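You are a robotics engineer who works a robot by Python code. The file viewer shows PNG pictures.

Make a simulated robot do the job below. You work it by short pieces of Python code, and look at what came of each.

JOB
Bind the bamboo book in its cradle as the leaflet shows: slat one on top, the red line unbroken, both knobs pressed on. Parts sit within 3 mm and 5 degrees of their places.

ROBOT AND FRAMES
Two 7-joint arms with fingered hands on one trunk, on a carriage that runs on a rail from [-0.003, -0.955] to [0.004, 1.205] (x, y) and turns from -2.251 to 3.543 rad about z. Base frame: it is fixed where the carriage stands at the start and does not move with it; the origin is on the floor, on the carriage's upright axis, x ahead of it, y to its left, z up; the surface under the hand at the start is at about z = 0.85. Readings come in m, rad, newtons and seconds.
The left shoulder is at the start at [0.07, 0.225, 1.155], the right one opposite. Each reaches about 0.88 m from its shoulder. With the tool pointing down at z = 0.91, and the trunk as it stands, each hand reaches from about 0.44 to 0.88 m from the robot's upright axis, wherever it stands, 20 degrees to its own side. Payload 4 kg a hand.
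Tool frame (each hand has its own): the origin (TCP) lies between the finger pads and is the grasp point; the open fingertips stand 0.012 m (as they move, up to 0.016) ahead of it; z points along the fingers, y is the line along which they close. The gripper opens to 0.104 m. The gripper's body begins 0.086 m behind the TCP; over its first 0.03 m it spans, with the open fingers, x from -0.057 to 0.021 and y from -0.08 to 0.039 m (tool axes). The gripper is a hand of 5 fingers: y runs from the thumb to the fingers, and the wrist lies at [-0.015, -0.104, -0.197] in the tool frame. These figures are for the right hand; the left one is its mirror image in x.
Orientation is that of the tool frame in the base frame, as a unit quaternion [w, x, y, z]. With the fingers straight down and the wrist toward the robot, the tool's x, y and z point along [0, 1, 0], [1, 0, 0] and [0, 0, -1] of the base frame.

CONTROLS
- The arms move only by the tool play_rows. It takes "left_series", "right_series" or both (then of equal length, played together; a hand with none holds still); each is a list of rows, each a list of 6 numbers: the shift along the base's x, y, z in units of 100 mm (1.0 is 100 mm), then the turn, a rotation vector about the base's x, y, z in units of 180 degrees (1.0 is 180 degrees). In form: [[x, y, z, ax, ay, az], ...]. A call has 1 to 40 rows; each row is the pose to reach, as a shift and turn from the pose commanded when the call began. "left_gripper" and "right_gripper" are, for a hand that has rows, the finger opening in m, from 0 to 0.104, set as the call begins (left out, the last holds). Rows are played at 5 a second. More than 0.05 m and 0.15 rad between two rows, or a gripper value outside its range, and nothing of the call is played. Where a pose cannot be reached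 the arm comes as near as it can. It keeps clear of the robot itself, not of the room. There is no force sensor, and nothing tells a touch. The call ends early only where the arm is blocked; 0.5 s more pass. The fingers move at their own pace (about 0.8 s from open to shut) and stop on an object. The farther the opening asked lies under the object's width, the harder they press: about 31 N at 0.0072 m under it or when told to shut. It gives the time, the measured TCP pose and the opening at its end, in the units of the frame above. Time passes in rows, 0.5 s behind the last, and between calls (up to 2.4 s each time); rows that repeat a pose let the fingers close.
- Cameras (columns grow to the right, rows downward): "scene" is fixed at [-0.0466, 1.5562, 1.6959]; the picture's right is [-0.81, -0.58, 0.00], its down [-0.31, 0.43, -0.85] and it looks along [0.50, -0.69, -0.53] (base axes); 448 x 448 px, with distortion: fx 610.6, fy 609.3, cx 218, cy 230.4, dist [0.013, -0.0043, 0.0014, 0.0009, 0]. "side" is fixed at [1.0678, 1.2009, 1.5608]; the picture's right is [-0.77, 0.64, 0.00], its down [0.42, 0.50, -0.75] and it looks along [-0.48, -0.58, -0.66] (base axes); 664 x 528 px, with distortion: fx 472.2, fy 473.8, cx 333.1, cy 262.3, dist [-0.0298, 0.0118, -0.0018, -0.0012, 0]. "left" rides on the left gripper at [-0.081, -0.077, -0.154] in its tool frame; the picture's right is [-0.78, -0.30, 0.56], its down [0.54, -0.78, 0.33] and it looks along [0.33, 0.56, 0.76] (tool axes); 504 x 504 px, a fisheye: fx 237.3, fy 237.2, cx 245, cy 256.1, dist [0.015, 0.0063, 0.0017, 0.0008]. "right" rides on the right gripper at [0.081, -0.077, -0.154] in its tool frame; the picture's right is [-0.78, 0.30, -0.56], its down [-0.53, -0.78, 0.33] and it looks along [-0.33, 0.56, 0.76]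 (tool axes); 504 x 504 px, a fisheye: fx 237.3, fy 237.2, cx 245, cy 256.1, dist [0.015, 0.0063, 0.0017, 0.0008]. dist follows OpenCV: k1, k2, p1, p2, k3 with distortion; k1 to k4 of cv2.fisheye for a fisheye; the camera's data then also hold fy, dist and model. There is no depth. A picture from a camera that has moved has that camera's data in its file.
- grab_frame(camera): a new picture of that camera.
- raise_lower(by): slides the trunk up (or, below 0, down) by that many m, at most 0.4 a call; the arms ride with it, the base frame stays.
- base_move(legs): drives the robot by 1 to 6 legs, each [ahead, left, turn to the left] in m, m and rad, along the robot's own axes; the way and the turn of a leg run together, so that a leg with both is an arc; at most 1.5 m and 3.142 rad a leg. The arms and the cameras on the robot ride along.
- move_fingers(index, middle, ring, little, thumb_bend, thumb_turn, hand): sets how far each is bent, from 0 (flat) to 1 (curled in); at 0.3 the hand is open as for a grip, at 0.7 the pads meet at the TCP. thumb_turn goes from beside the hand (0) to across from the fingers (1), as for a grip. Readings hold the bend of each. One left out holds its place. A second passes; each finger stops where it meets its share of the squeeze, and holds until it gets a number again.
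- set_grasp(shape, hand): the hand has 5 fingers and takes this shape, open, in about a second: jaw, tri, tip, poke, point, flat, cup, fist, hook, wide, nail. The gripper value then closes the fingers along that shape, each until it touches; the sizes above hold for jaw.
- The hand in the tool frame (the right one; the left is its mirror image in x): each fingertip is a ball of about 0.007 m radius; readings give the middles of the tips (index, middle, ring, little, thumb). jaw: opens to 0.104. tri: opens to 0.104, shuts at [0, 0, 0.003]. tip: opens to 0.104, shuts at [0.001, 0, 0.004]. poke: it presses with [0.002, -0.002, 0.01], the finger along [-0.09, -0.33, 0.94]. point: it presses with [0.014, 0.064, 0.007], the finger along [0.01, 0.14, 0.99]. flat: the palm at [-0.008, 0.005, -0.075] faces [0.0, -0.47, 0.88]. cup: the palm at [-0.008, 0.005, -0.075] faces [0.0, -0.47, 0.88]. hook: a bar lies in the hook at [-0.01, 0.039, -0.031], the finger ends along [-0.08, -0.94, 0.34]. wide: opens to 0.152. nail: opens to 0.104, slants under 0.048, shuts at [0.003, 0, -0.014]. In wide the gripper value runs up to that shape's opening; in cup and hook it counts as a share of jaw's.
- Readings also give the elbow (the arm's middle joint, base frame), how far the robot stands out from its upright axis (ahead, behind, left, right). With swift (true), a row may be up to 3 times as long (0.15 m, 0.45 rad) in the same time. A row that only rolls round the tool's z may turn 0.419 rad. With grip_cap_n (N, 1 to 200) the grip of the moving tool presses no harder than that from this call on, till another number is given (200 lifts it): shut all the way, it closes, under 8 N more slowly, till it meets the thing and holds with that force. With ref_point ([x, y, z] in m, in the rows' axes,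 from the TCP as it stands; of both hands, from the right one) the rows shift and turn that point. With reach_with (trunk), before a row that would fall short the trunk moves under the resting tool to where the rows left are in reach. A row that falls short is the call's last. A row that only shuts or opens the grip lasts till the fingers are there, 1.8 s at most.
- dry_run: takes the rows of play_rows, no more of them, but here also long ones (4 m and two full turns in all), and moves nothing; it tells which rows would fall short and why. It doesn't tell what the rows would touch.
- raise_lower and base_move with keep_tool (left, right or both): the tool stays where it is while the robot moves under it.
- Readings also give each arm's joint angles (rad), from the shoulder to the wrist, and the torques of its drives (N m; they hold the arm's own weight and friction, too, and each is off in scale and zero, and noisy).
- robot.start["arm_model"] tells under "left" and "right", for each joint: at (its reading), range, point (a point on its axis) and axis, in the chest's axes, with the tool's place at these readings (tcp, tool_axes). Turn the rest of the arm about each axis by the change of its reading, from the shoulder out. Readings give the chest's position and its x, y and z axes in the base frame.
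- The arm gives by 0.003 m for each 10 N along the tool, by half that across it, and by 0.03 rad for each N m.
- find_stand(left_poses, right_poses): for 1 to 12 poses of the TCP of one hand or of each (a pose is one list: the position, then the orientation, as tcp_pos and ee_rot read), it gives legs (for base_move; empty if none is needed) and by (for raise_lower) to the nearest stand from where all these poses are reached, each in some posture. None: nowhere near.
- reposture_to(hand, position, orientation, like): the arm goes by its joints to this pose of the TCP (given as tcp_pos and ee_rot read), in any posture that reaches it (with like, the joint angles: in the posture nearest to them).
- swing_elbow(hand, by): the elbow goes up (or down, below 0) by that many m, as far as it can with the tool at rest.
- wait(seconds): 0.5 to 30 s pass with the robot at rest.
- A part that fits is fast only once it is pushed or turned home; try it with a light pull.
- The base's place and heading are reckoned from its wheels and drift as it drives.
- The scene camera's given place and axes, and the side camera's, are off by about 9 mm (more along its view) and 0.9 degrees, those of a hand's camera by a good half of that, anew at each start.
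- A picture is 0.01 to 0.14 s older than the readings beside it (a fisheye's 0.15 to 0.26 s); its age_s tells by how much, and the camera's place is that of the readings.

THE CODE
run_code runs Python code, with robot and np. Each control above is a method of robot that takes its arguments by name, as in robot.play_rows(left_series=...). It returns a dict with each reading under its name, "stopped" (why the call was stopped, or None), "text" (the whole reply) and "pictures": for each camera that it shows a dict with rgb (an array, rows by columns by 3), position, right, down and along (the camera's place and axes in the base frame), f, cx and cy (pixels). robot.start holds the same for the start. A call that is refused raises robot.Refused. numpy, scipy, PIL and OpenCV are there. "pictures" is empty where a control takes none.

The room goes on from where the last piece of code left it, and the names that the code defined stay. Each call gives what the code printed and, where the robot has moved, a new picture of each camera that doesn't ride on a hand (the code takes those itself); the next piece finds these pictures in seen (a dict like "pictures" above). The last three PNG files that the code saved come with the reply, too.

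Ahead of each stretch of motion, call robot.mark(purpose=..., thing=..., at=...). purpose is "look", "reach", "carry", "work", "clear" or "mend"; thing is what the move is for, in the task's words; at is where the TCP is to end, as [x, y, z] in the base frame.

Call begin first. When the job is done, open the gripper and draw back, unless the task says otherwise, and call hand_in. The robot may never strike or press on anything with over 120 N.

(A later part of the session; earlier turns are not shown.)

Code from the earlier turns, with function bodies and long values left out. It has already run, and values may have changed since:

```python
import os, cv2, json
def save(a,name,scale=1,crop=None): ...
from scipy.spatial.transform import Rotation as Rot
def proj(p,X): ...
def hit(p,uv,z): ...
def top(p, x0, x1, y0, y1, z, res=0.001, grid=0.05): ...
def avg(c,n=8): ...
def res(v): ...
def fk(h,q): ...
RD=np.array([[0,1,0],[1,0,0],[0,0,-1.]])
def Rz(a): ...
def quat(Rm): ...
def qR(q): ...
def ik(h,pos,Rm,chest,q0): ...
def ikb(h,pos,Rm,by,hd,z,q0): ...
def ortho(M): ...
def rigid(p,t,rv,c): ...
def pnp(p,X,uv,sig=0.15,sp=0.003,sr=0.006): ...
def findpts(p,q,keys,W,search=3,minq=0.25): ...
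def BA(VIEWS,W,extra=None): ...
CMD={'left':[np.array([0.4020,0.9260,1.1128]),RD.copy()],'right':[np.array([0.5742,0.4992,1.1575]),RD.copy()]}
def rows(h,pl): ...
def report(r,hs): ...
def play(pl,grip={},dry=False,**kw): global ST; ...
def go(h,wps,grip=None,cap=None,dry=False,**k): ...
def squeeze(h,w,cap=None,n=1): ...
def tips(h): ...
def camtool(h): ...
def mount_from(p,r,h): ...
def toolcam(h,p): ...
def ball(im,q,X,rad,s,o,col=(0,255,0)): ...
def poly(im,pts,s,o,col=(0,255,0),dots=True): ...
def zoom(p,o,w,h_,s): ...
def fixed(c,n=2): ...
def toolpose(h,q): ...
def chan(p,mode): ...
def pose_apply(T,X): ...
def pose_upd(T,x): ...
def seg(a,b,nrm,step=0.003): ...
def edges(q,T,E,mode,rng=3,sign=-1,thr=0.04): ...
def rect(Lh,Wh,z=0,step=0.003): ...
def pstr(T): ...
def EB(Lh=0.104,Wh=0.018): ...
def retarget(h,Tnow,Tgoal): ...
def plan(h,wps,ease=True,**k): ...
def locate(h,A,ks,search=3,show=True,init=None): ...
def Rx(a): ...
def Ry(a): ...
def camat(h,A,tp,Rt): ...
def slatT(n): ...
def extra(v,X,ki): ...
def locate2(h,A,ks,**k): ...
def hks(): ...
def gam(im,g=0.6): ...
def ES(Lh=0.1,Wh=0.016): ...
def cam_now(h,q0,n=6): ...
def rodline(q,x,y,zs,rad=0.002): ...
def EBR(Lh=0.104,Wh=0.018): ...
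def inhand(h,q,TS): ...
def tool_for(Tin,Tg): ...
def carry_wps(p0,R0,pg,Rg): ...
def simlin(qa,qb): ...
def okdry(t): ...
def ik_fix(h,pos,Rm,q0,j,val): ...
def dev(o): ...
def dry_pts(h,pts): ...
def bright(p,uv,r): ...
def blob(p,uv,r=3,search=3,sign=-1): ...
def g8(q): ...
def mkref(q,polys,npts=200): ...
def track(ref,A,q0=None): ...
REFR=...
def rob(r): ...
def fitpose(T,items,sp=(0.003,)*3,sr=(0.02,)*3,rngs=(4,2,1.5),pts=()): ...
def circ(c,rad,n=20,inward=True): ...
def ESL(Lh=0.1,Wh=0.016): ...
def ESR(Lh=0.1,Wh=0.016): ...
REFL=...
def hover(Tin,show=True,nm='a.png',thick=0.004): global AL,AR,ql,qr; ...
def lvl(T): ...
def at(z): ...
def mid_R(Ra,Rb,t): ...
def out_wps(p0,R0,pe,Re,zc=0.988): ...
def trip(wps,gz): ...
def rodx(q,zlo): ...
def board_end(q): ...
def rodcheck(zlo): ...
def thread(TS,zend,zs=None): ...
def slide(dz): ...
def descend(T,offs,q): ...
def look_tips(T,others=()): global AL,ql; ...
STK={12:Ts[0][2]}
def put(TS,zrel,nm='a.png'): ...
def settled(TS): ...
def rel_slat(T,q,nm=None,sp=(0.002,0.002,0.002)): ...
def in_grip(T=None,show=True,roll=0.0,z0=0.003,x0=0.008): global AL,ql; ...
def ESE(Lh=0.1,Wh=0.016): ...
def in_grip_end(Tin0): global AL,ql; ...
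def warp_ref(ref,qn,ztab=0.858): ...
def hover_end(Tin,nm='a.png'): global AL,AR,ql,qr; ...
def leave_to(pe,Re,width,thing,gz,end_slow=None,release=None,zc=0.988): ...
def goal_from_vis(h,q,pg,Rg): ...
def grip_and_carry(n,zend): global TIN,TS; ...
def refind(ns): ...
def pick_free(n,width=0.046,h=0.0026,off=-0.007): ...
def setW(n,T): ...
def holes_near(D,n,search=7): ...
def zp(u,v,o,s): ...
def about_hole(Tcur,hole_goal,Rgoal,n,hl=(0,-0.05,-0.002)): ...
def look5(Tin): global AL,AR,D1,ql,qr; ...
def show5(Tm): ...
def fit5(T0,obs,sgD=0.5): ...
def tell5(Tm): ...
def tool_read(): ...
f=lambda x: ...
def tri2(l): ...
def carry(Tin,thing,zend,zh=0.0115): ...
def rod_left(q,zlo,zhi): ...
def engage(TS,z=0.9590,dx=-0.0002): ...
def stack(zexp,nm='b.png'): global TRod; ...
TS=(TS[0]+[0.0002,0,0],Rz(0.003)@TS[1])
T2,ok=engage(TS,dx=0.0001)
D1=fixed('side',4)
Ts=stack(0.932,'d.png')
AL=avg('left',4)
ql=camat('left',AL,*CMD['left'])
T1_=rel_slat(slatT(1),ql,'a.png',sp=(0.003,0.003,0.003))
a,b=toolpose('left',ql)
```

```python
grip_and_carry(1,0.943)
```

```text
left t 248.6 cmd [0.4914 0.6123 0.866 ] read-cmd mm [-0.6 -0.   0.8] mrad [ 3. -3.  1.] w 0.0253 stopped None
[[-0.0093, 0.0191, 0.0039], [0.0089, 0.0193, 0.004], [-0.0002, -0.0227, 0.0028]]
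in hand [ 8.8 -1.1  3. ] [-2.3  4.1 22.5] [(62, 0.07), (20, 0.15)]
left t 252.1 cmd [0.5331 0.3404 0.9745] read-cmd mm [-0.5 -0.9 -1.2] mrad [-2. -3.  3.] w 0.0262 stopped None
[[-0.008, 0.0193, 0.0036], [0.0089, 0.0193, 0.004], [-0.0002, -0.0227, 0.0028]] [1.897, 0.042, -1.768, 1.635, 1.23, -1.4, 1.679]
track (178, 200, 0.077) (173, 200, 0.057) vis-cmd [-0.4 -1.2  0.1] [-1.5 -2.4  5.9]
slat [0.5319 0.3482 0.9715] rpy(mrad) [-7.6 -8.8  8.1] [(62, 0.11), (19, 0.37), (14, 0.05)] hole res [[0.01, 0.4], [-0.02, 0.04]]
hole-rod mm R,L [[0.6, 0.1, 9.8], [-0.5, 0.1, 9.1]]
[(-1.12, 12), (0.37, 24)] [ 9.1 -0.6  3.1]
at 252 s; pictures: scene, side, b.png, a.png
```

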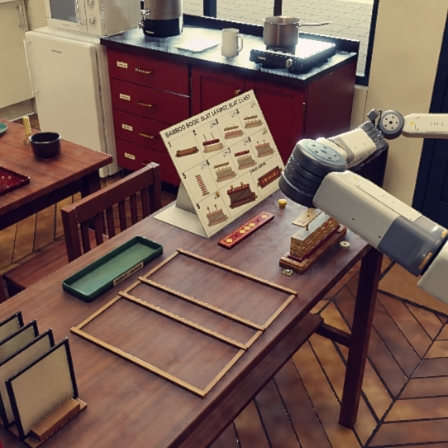

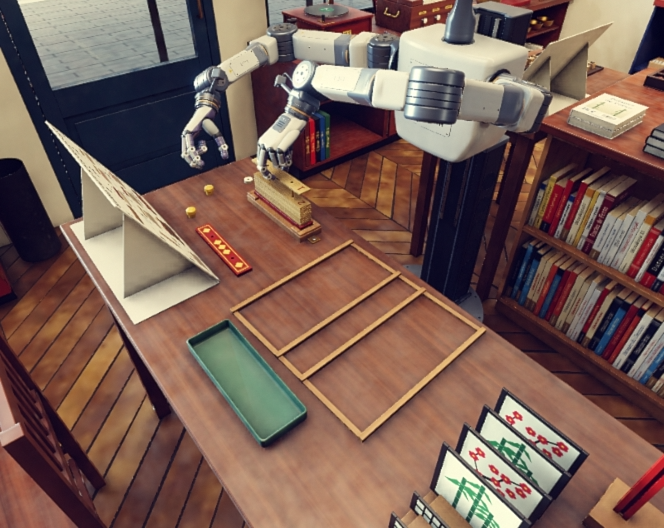

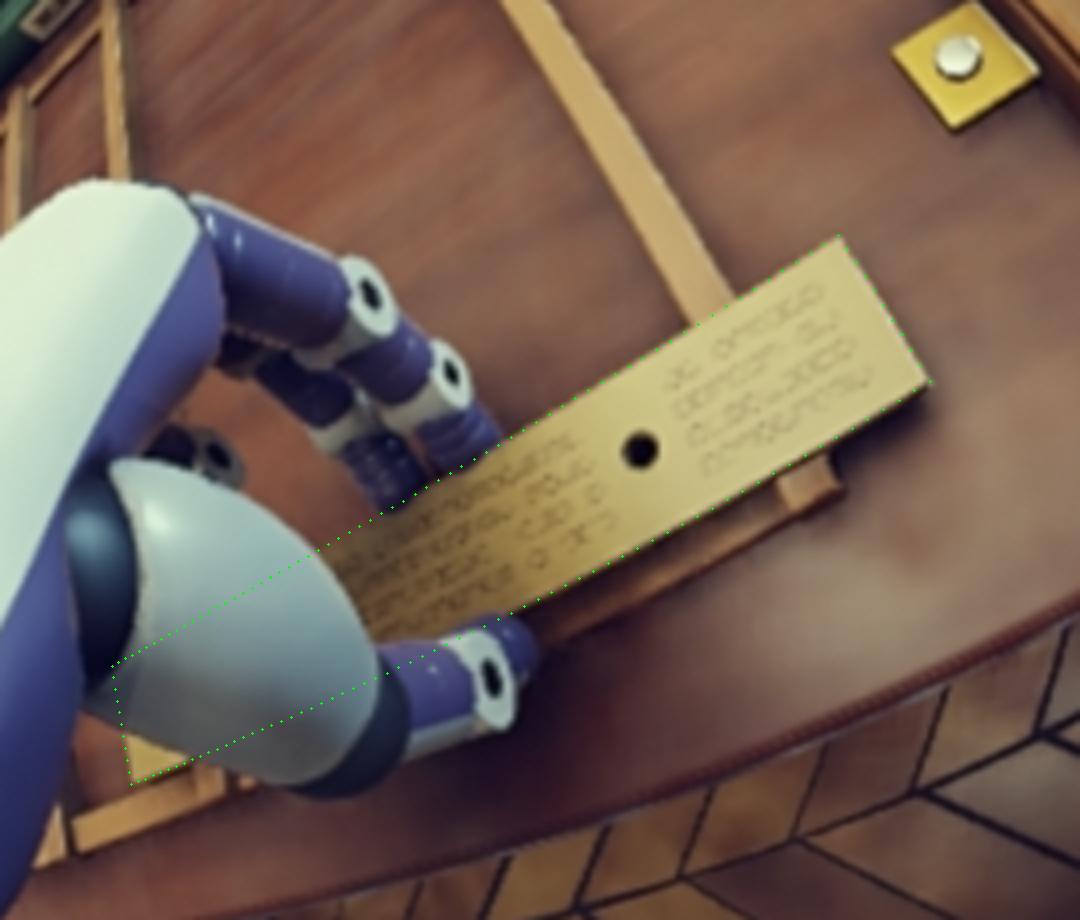

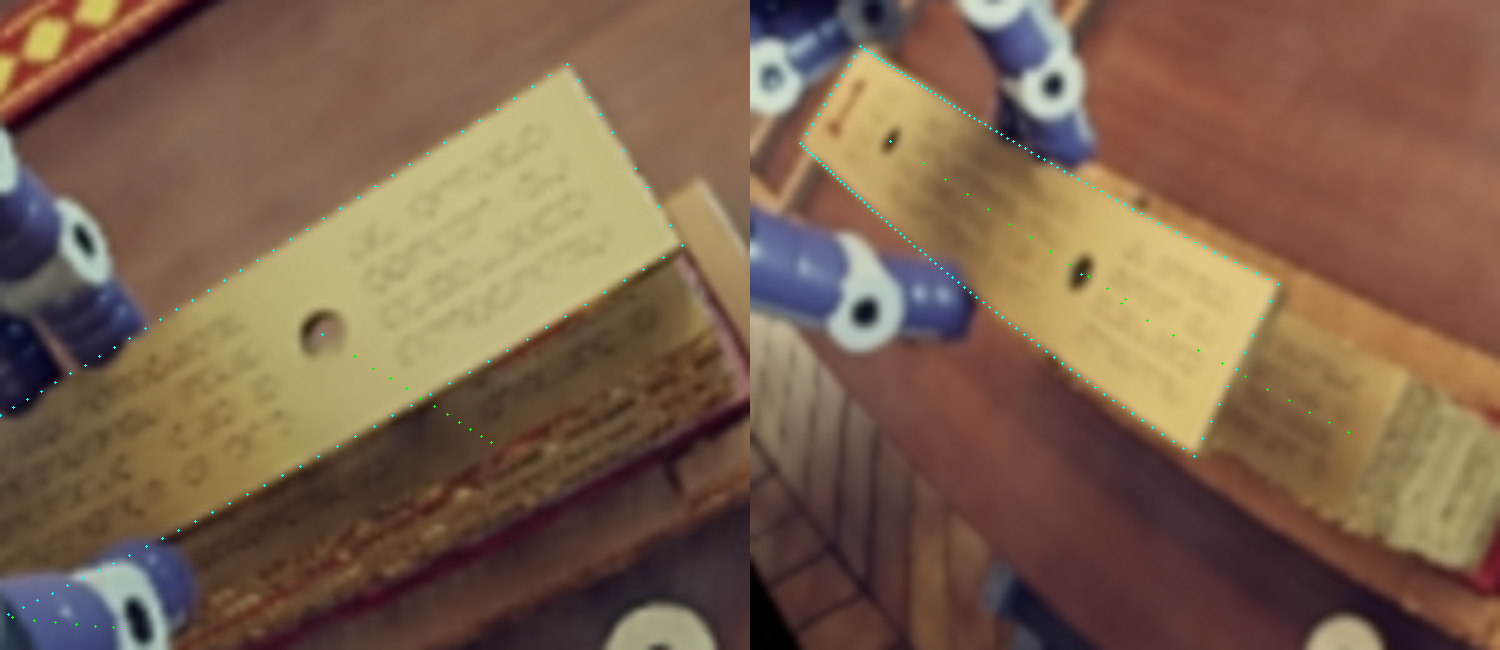

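```python
TS=(TS[0],Rz(0.002)@TS[1])
T2,ok=engage(TS,dx=0.0);print(ok)
if ok: r=slide(0.932+0.004+0.0035-T2[0][2])
D1=fixed('side',4);AL=avg('left',4);AR=avg('right',4)
q0=camat('left',AL,*CMD['left']);ql,il=track(warp_ref(REFL,q0),AL,q0);qr,ir=track(REFR,AR);print(il,ir)
save(np.vstack([top(q,0.66,0.80,0.24,0.51,0.858,res=0.00025) for q in (D1,qr)]),'b.png')
```

```text
left t 253.6 cmd [0.5326 0.3402 0.9621] read-cmd mm [-0.1 -0.8 -1.2] mrad [-2.  3. -2.] w 0.0262 stopped None
track (190, 200, 0.049) (173, 200, 0.058) vis-cmd [-0.4 -1.1  0. ] [-0.3  3.5  0.1]
slat [0.531  0.348  0.9596] rpy(mrad) [ 1.3  1.4 -3. ] [(62, 0.09), (16, 0.21), (14, 0.17)] hole res [[0.56, -0.81], [-0.04, -0.03]]
hole-rod mm R,L [[-0.9, -0.1, -2.4], [-0.9, -0.1, -2.3]]
change in hand [-0.1 -0.5 -0.6] [ 4.  2. -4.] w 0.0262
hole tops [0.9596 0.9597]
True
left t 254.7 cmd [0.5326 0.3402 0.942 ] read-cmd mm [ 0.7 -0.5  0.8] mrad [-2.  3. -2.] w 0.0262 stopped None
[[-0.008, 0.0193, 0.0036], [0.0089, 0.0193, 0.004], [-0.0002, -0.0227, 0.0028]] [16.09, 1.24, 6.67, -1.69, -0.79, 0.04, 0.06]
(178, 194, 0.047) (175, 200, 0.056)
at 255 s; pictures: scene, side, a.png, b.png
```

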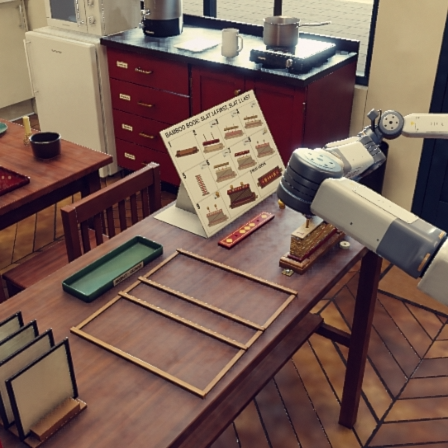

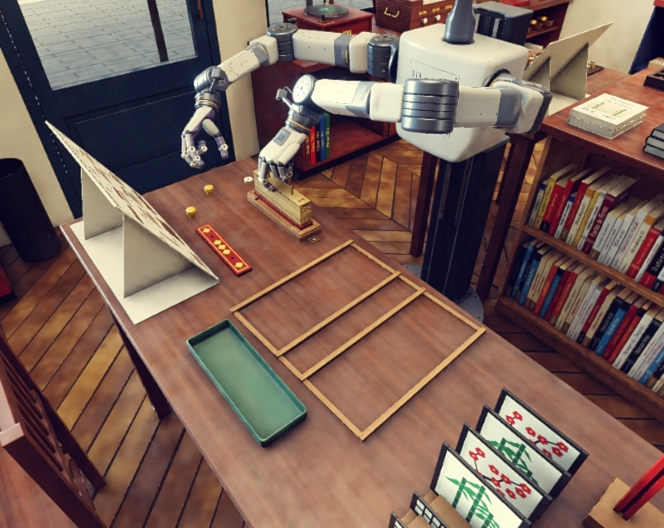

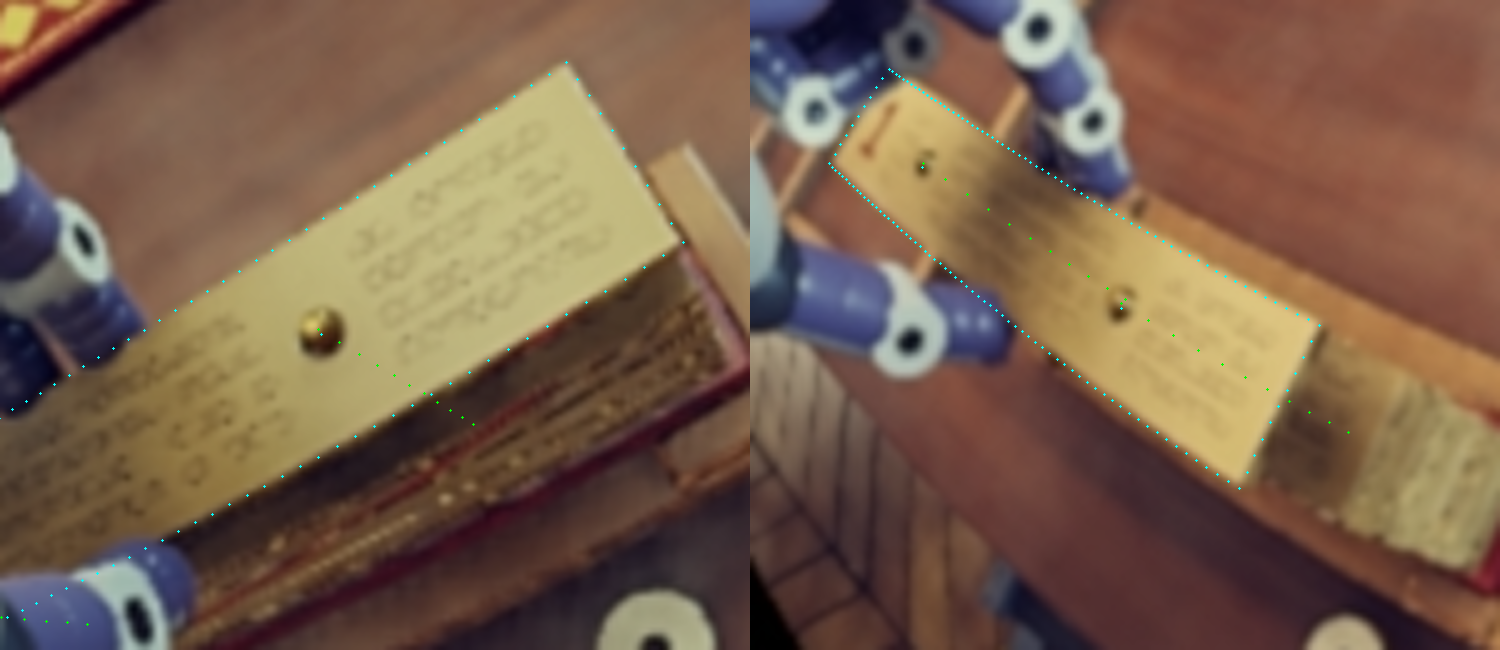

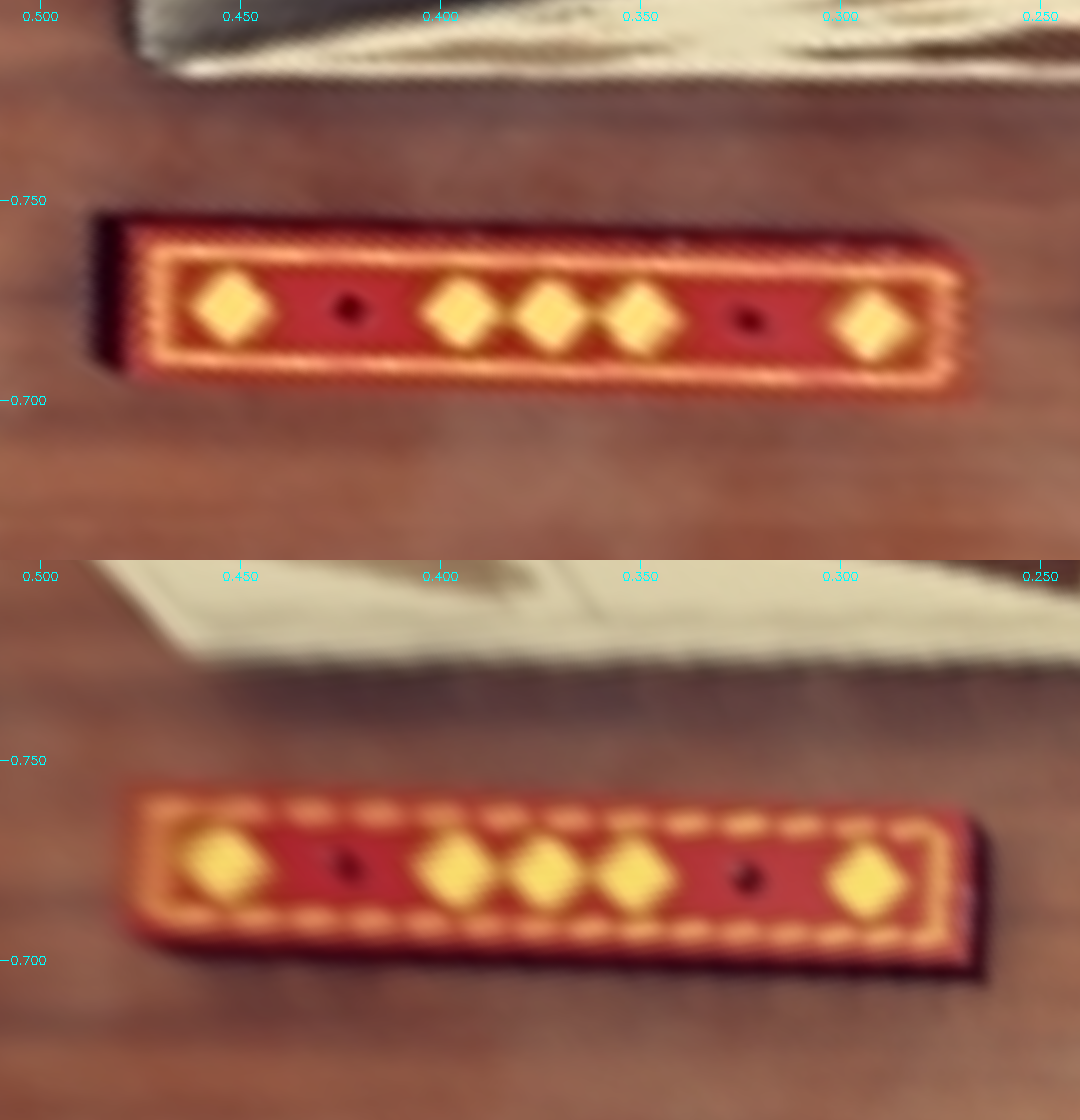

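```python
def diamond(y,hd=0.0105,st=0.003):
    E=[]
    for sx in (1,-1):
        for sy in (1,-1):
            a=np.array([sx*hd,y,0]);b=np.array([0,y+sy*hd,0]);E+=seg(a+(b-a)*0.22,a+(b-a)*0.78,np.array([sx,sy,0])/2**.5,st)
    return E
DY=[-0.080,-0.022,0,0.022,0.080]
def ECOV(ys=DY): return sum([diamond(y) for y in ys],[])
TC0=(np.array([0.7213,0.373,0.858]),Rz(-0.027))
for y in DY:
    t_,info,M=fitpose(TC0,[(qr,diamond(y),'slat',-1)],sp=(0.003,0.003,1e-5),sr=(1e-5,)*3,rngs=(2.5,1.5))
    q_,X,u,n=M[0];res=((u-proj(q_,pose_apply(t_,X)))*n).sum(1)
    print(y,((t_[0]-TC0[0])@TC0[1]*1000).round(2),info,'size res px',res.mean().round(2))
TC,info,M=fitpose(TC0,[(qr,ECOV(),'slat',-1),(ql,ECOV(DY[:3]),'slat',-1),(D1,ECOV(),'slat',-1)],sp=(0.003,0.003,0.002),sr=(0.002,0.002,0.02),rngs=(2.5,1.5));print(pstr(TC),info)
for y in (-0.05,0.05):
    c,q_=blob(qr,proj(qr,pose_apply(TC,[0,y,0])),r=3,search=2);print(((hit(qr,c,TC[0][2])[0]-TC[0])@TC[1]*1000).round(1),q_)
o=(210,170);im=zoom(ql,o,130,110,8);poly(im,proj(ql,pose_apply(TC,[e[0] for e in ECOV()]+rect(0.104,0.018))),8,o);save(im,'a.png')
print('ref points on cover',[(np.abs((R_['X']-TC[0])@TC[1])<[0.026,0.112,0.02]).all(1).sum() for R_ in (REFL,REFR)])
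for R_,nm in ((REFL,'b.png'),(REFR,'c.png')):
    im=zoom(R_['q'],(0,0),504,504,2)
    for p_ in R_['uv']: cv2.circle(im,(int(p_[0]*2),int(p_[1]*2)),3,(0,255,0),1)
    save(im,nm)
```

```text
-0.08 [0.5 0.3 0. ] [(12, 0.17)] size res px 0.11
-0.022 [0.49 0.52 0.  ] [(12, 0.17)] size res px 0.11
0 [0.4  0.59 0.  ] [(12, 0.11)] size res px 0.04
0.022 [0.4  0.86 0.  ] [(12, 0.18)] size res px 0.15
0.08 [0.73 0.74 0.  ] [(12, 0.13)] size res px 0.13
[0.7213 0.373  0.8585] rpy(mrad) [  0.3  -0.1 -29.6] [(60, 0.15), (36, 0.19), (60, 0.09)]
[ -0.2 -50.8   0. ] 0.4928774928774929
[ 0.  49.3 -0. ] 0.406183368869936
ref points on cover [np.int64(8), np.int64(12)]
at 255 s; pictures: a.png, b.png, c.png
```

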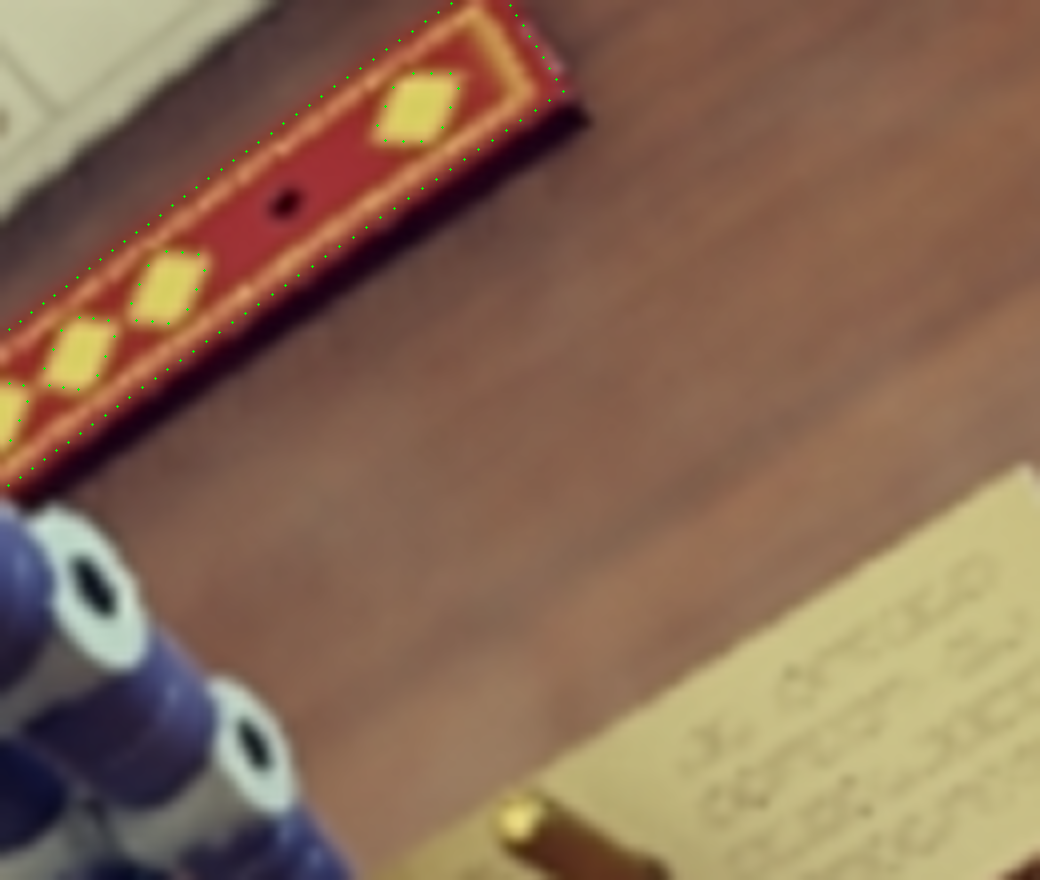

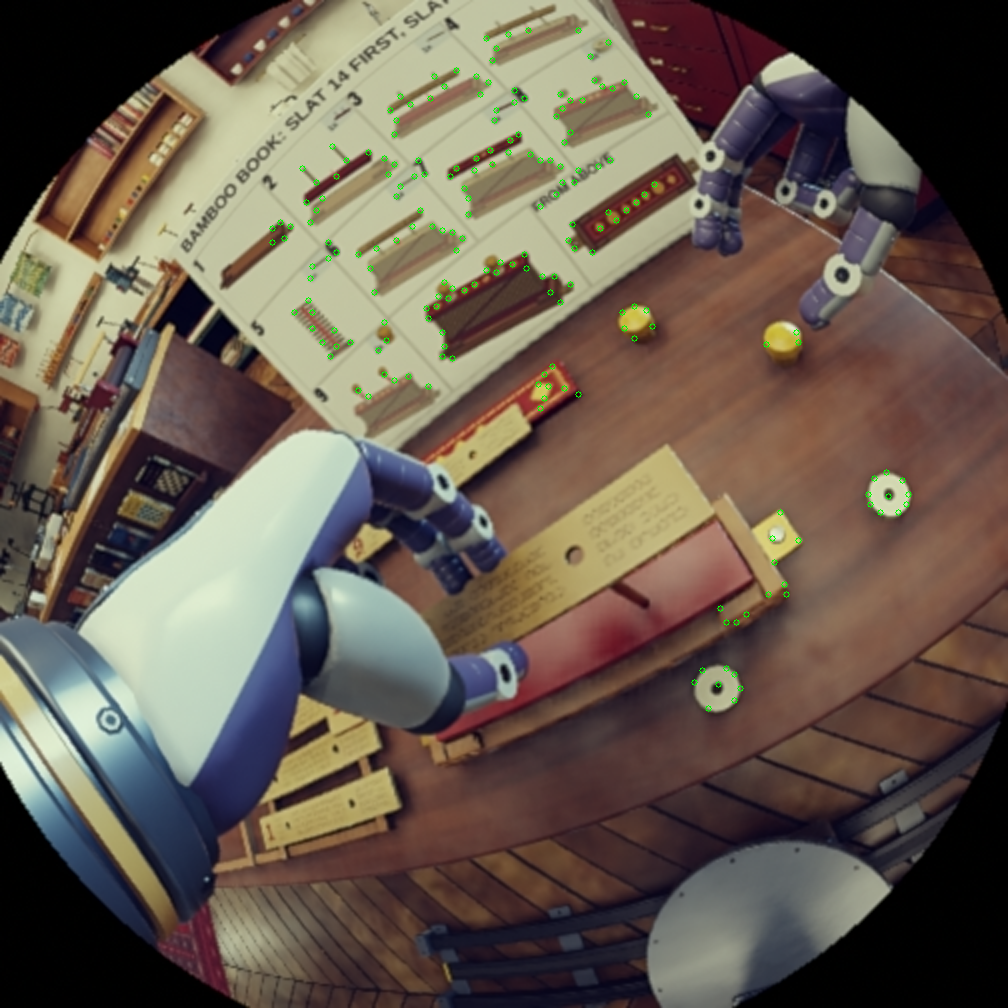

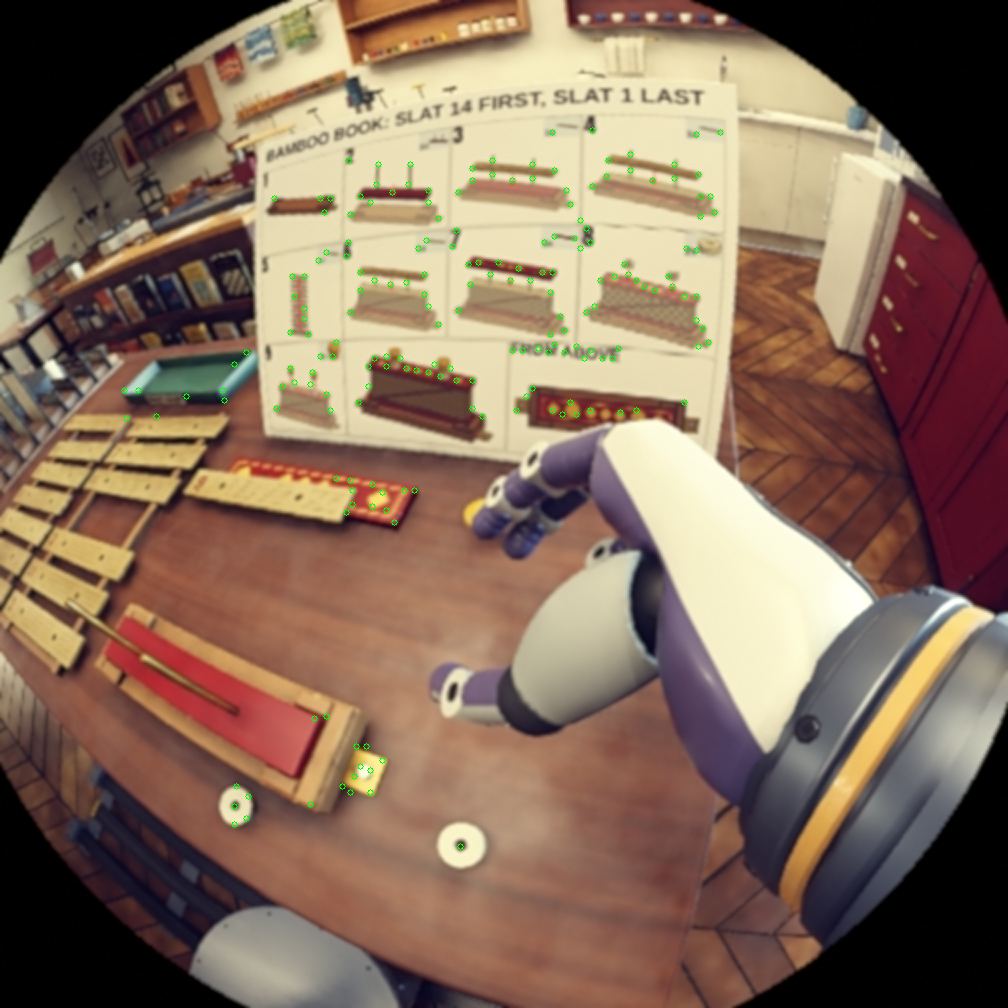

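```python
def drop_pts(ref,m):
    r=dict(ref);r['X']=ref['X'][~m];r['uv']=ref['uv'][~m];return r
REFL=drop_pts(REFL,(np.abs((REFL['X']-TC[0])@TC[1])<[0.03,0.115,0.02]).all(1));REFR=drop_pts(REFR,(np.abs((REFR['X']-TC[0])@TC[1])<[0.03,0.115,0.02]).all(1))
Rg=Rz(-0.0296)@RD;pe=pose_apply(TC,[0.0005,-0.0045,0])+[0.0003,0.0008,0];pe[2]=0.8610
r=leave_to(pe,Rg,0.050,'cover',pe[2],end_slow=(-0.014,None,0.006),zc=0.968);print(tips('left')[[0,1,4]].tolist(),r['left_joint angles'],r['left_joint torques'])
Ts=stack(0.936,'d.png');STK[1]=Ts[0][2]
AL=avg('left',4);ql=camat('left',AL,*CMD['left'])
def fit_cov(T,q,ys=(-0.08,-0.022),sp=(0.003,0.003,0.003),sr=(0.005,0.005,0.03),nm='a.png'):
    E=ECOV(ys)
    Tf,info,M=fitpose(T,[(q,E,'slat',-1),(q,circ([0,-0.05,0],0.0033),'red',-1)],sp=sp,sr=sr,rngs=(4,2.5,1.5))
    if nm:
        o=(130,170);im=zoom(q,o,290,230,4);poly(im,proj(q,pose_apply(Tf,[e[0] for e in E]+rect(0.104,0.018))),4,o);save(im,nm)
    print('seen',pstr(Tf),'diff mm',((Tf[0]-T[0])*1000).round(1),info);return Tf
Tc=fit_cov(TC,ql);a,b=toolpose('left',ql);print('tips in cover',(((a+tips('left')[[0,1,4]]@b.T)-Tc[0])@Tc[1]*1000).round(1).tolist())
```

```text
left t 256.3 cmd [0.5326 0.3402 0.942 ] read-cmd mm [ 0.9 -0.4  0.7] mrad [-2.  3. -2.] w 0.0501 stopped None
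left t 259.0 cmd [0.722  0.3693 0.861 ] read-cmd mm [-0.3 -0.4  1.2] mrad [-3. -3.  7.] w 0.0506 stopped None
[[-0.0088, 0.0315, 0.0045], [0.0089, 0.0317, 0.0039], [-0.0001, -0.0329, 0.0027]] [1.497, -0.082, -1.669, 0.829, 1.019, -1.08, 1.065] [18.63, 0.15, 3.92, -0.2, -0.49, 0.07, -0.06]
rods dx [(0.0, 9), (-2.41, 5)] board end (-1.59, 11) (154, 188, 0.06) stack top [0.5319 0.3476 0.9357] rpy(mrad) [ 1.7 -0.  -5.3] [(124, 0.13)] expected 0.9360
TRod [0.5309 0.3481 0.96  ] rpy(mrad) [ 0.   0.  15.6]
seen [0.7219 0.3752 0.8566] rpy(mrad) [  0.4   0.1 -38.9] diff mm [ 0.6  2.2 -1.8] [(24, 0.56), (20, 0.21)]
tips in cover [[31.9, -14.4, -0.1], [31.9, 3.3, 0.5], [-32.6, -6.3, 1.7]]
at 259 s; pictures: scene, side, d.png, a.png
```

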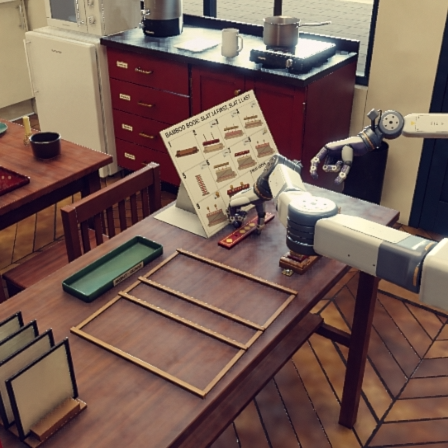

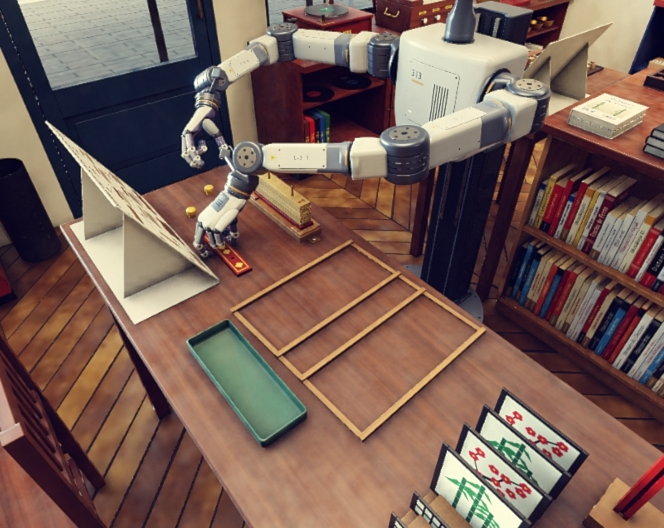

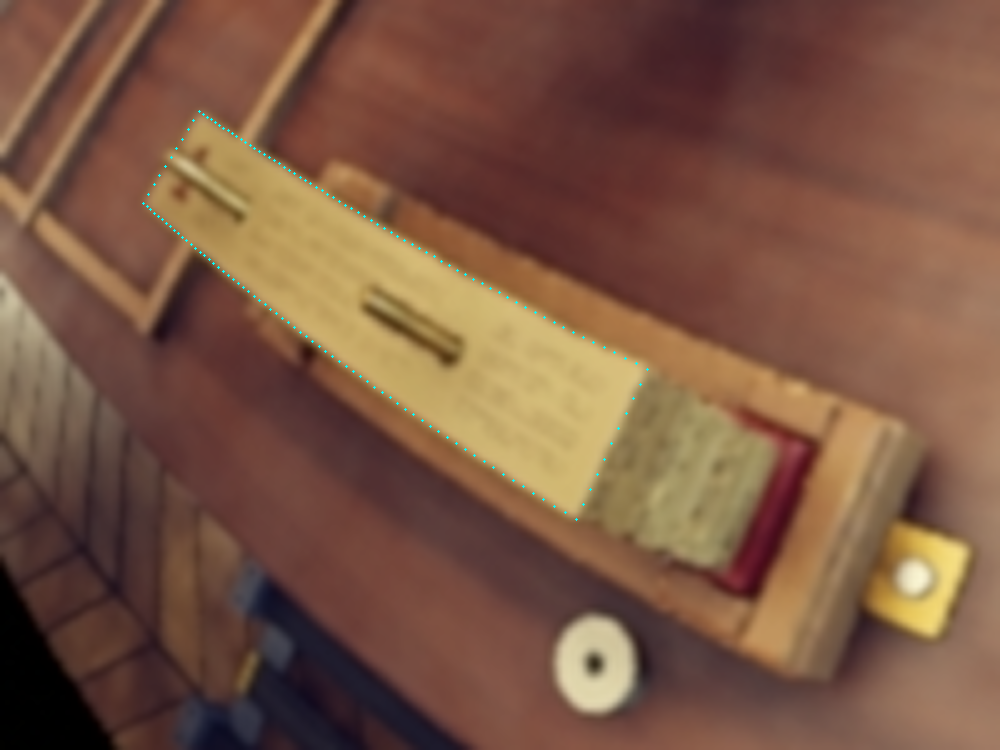

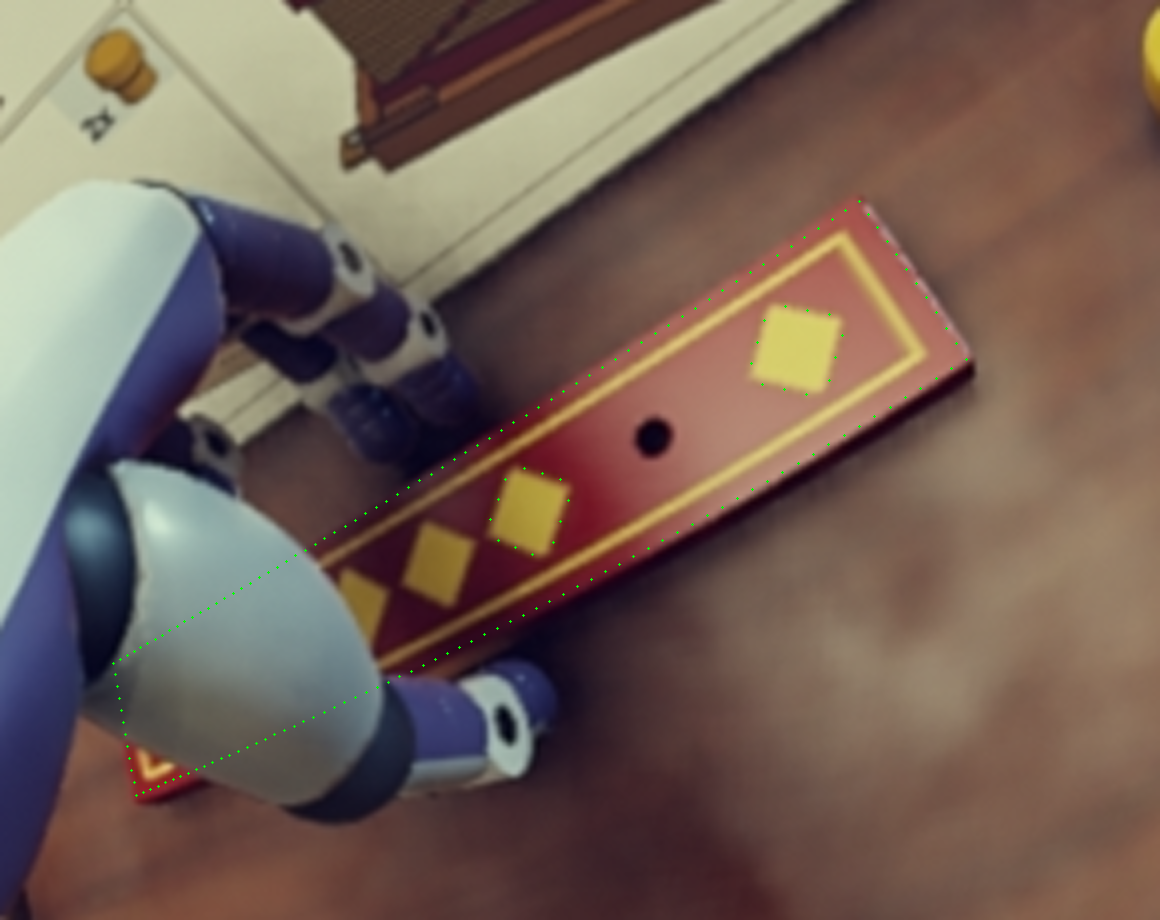

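```python
TRod=(np.array([0.5319,0.3481,0.960]),Rz(-0.003))
def ECOV(ys=DY): return sum([diamond(y,0.0100,0.002) for y in ys],[])
p0,R0=CMD['left']
r=play({'left':[(p0+[0,0,-0.0007],R0)]},{'left':0.0},grip_cap_n=10) 
print(tips('left')[[0,1,4]].tolist())
AL=avg('left',4);ql=camat('left',AL,*CMD['left'])
Tc=fit_cov(Tc,ql,ys=(-0.08,-0.022,0),sr=(0.02,0.02,0.03));TIN=inhand('left',ql,Tc);print('in hand',(TIN[0]*1000).round(1),(Rot.from_matrix(TIN[1]@RD).as_rotvec()*1000).round(1))
```

```text
left t 259.9 cmd [0.722  0.3693 0.8603] read-cmd mm [-0.3 -0.2  1.9] mrad [-3.  0. -4.] w 0.0338 stopped None
[[-0.009, 0.0209, 0.0038], [0.0092, 0.0208, 0.0046], [-0.0002, -0.0288, 0.003]]
seen [0.7205 0.3738 0.8569] rpy(mrad) [  3.9   4.3 -36.3] diff mm [-1.4 -1.4  0.2] [(48, 0.21), (20, 0.21)]
in hand [ 4.4 -1.7  3.4] [4.3 3.9 6.7]
at 260 s; pictures: scene, side, a.png
```

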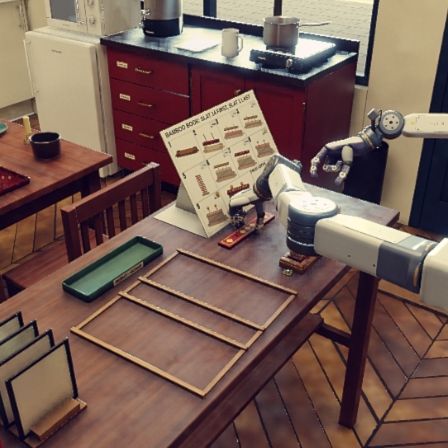

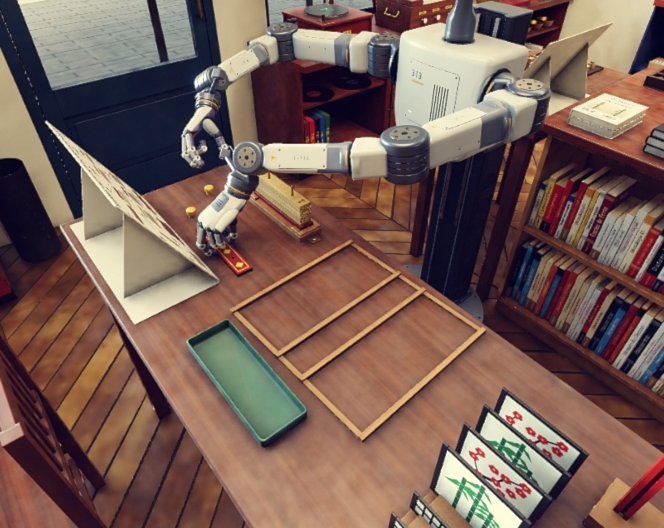

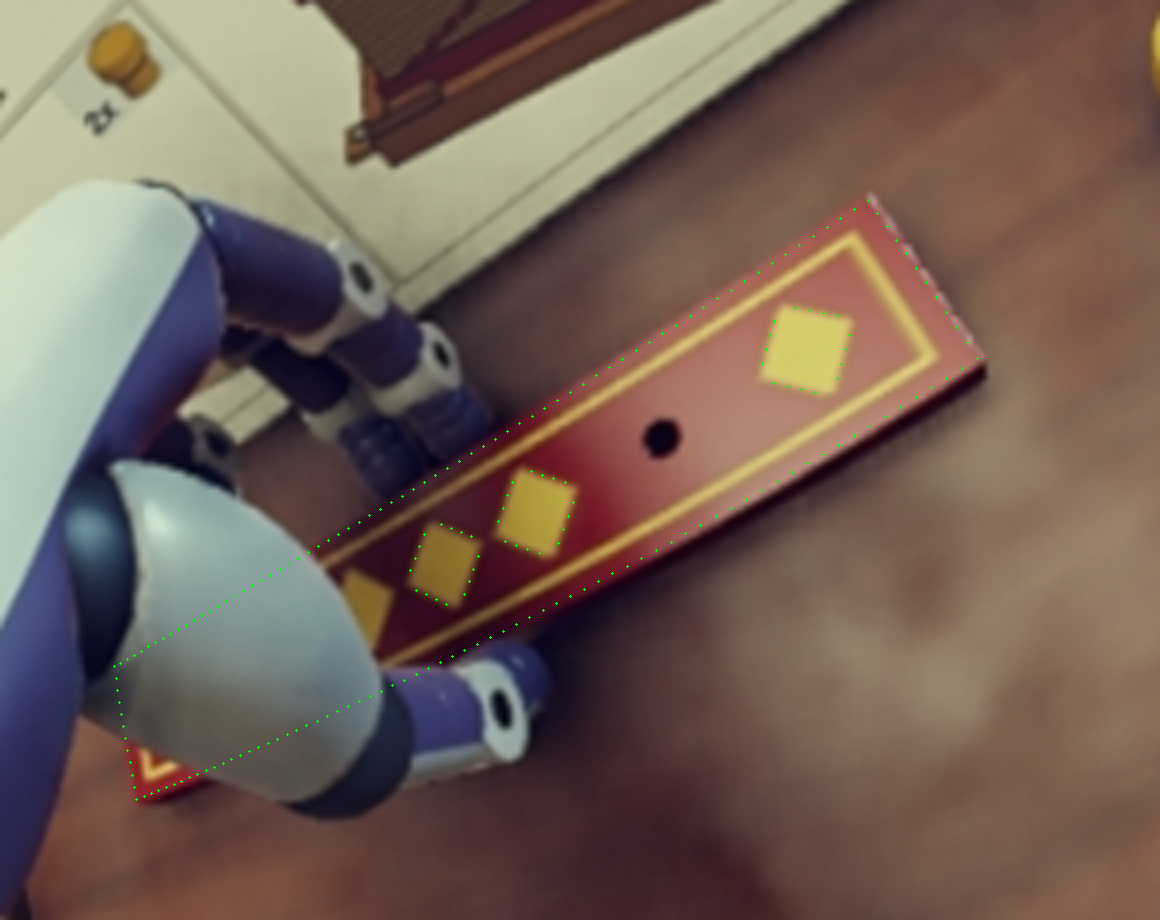

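```python
p0,R0=CMD['left']
r=play({'left':[(p0+[0,0,0.0006],R0)]*3})
print(tips('left')[[0,1,4]].tolist())
AL=avg('left',4);ql=camat('left',AL,*CMD['left'])
Tc=fit_cov(Tc,ql,ys=(-0.08,-0.022,0),sr=(0.02,0.02,0.03));TIN=inhand('left',ql,Tc);print('in hand',(TIN[0]*1000).round(1),(Rot.from_matrix(TIN[1]@RD).as_rotvec()*1000).round(1))
```

```text
left t 260.9 cmd [0.722  0.3693 0.8609] read-cmd mm [-0.1 -0.2  1.2] mrad [-4. -1. -4.] w 0.031 stopped None
[[-0.0084, 0.0214, 0.0043], [0.0092, 0.0208, 0.0046], [-0.0002, -0.0262, 0.0033]]
seen [0.72   0.374  0.8573] rpy(mrad) [  0.3   7.8 -24.9] diff mm [-0.5  0.2  0.4] [(48, 0.19), (20, 0.36)]
in hand [ 4.6 -2.2  3.6] [ 7.9  0.2 -4.7]
at 261 s; pictures: scene, side, a.png
```

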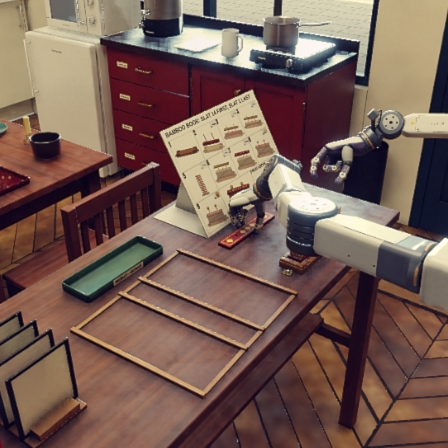

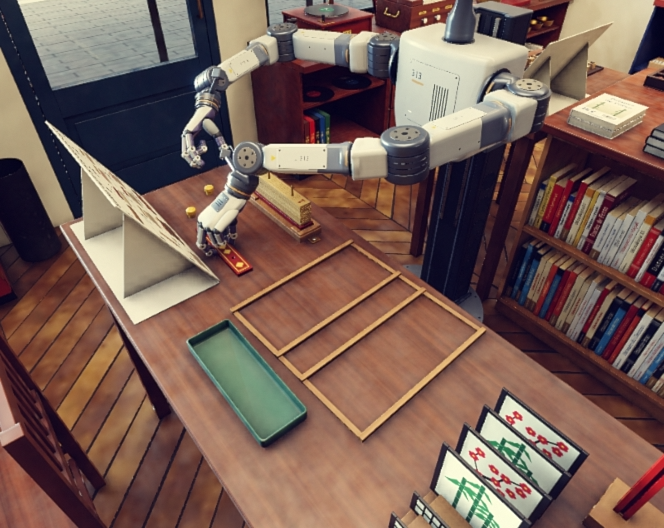

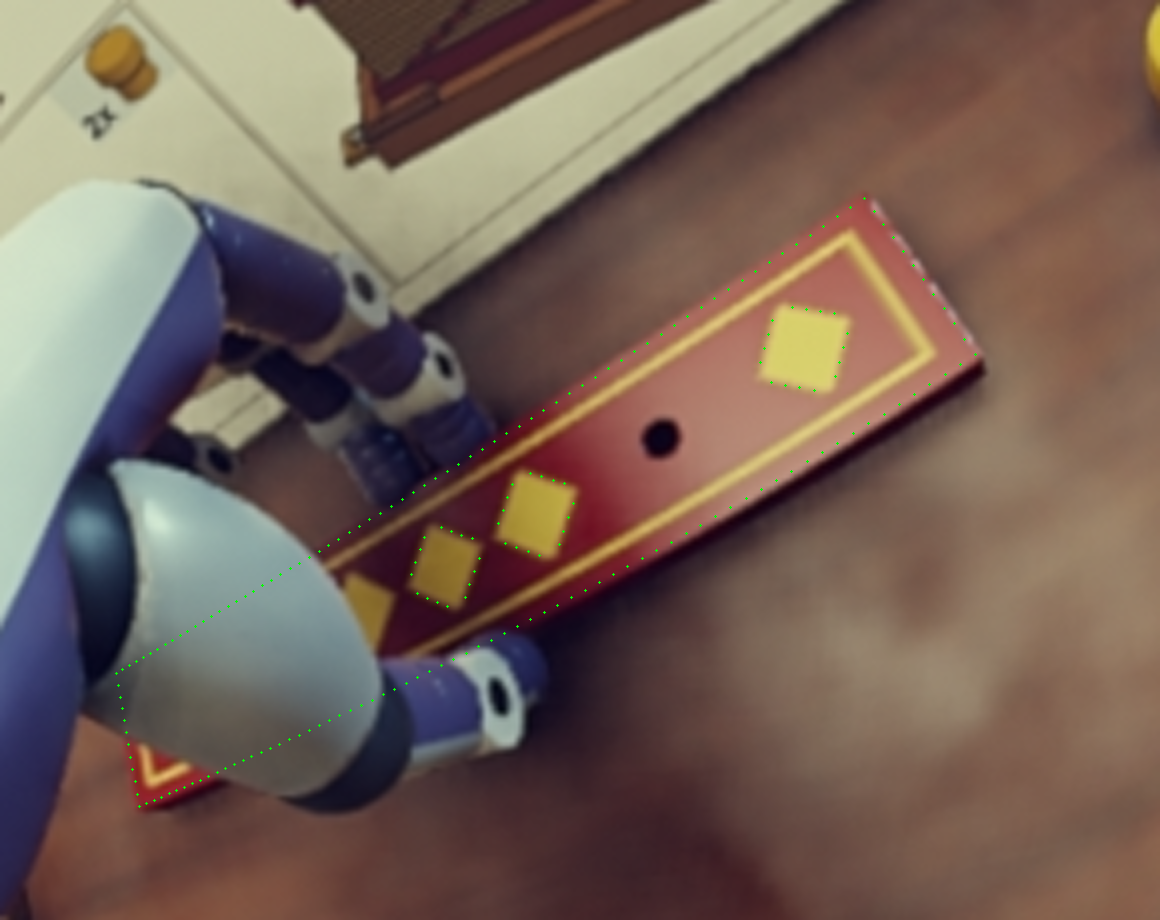

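```python
robot.mark(purpose="carry",thing="cover onto the rods",at=[0.534,0.343,0.950])
p0,R0=CMD['left']
r=go('left',[(p0+[-0.001,0,0.02],R0)],vmax=0.008,acc=0.004,ease=False);print(tips('left')[[0,1,4]].tolist())
AL=avg('left',4);ql=camat('left',AL,*CMD['left']);a,b=CMD['left']
Tc=fit_cov((a+b@TIN[0],b@TIN[1]),ql,ys=(-0.08,-0.022,0),sr=(0.04,0.03,0.03));TIN=inhand('left',ql,Tc);print('in hand',(TIN[0]*1000).round(1),(Rot.from_matrix(TIN[1]@RD).as_rotvec()*1000).round(1))
```

```text
left t 262.2 cmd [0.721  0.3693 0.8809] read-cmd mm [-1.1 -0.2  1.3] mrad [-1. -1. -4.] w 0.031 stopped None
[[-0.0088, 0.0215, 0.0041], [0.0092, 0.0208, 0.0046], [-0.0002, -0.0262, 0.0033]]
seen [0.7191 0.3737 0.8774] rpy(mrad) [ -4.3  13.3 -29.1] diff mm [ 0.1 -0.3  0.1] [(48, 0.19), (20, 0.22)]
in hand [ 4.3 -2.1  3.5] [13.3 -4.5 -0.5]
at 262 s; pictures: scene, side, a.png
```

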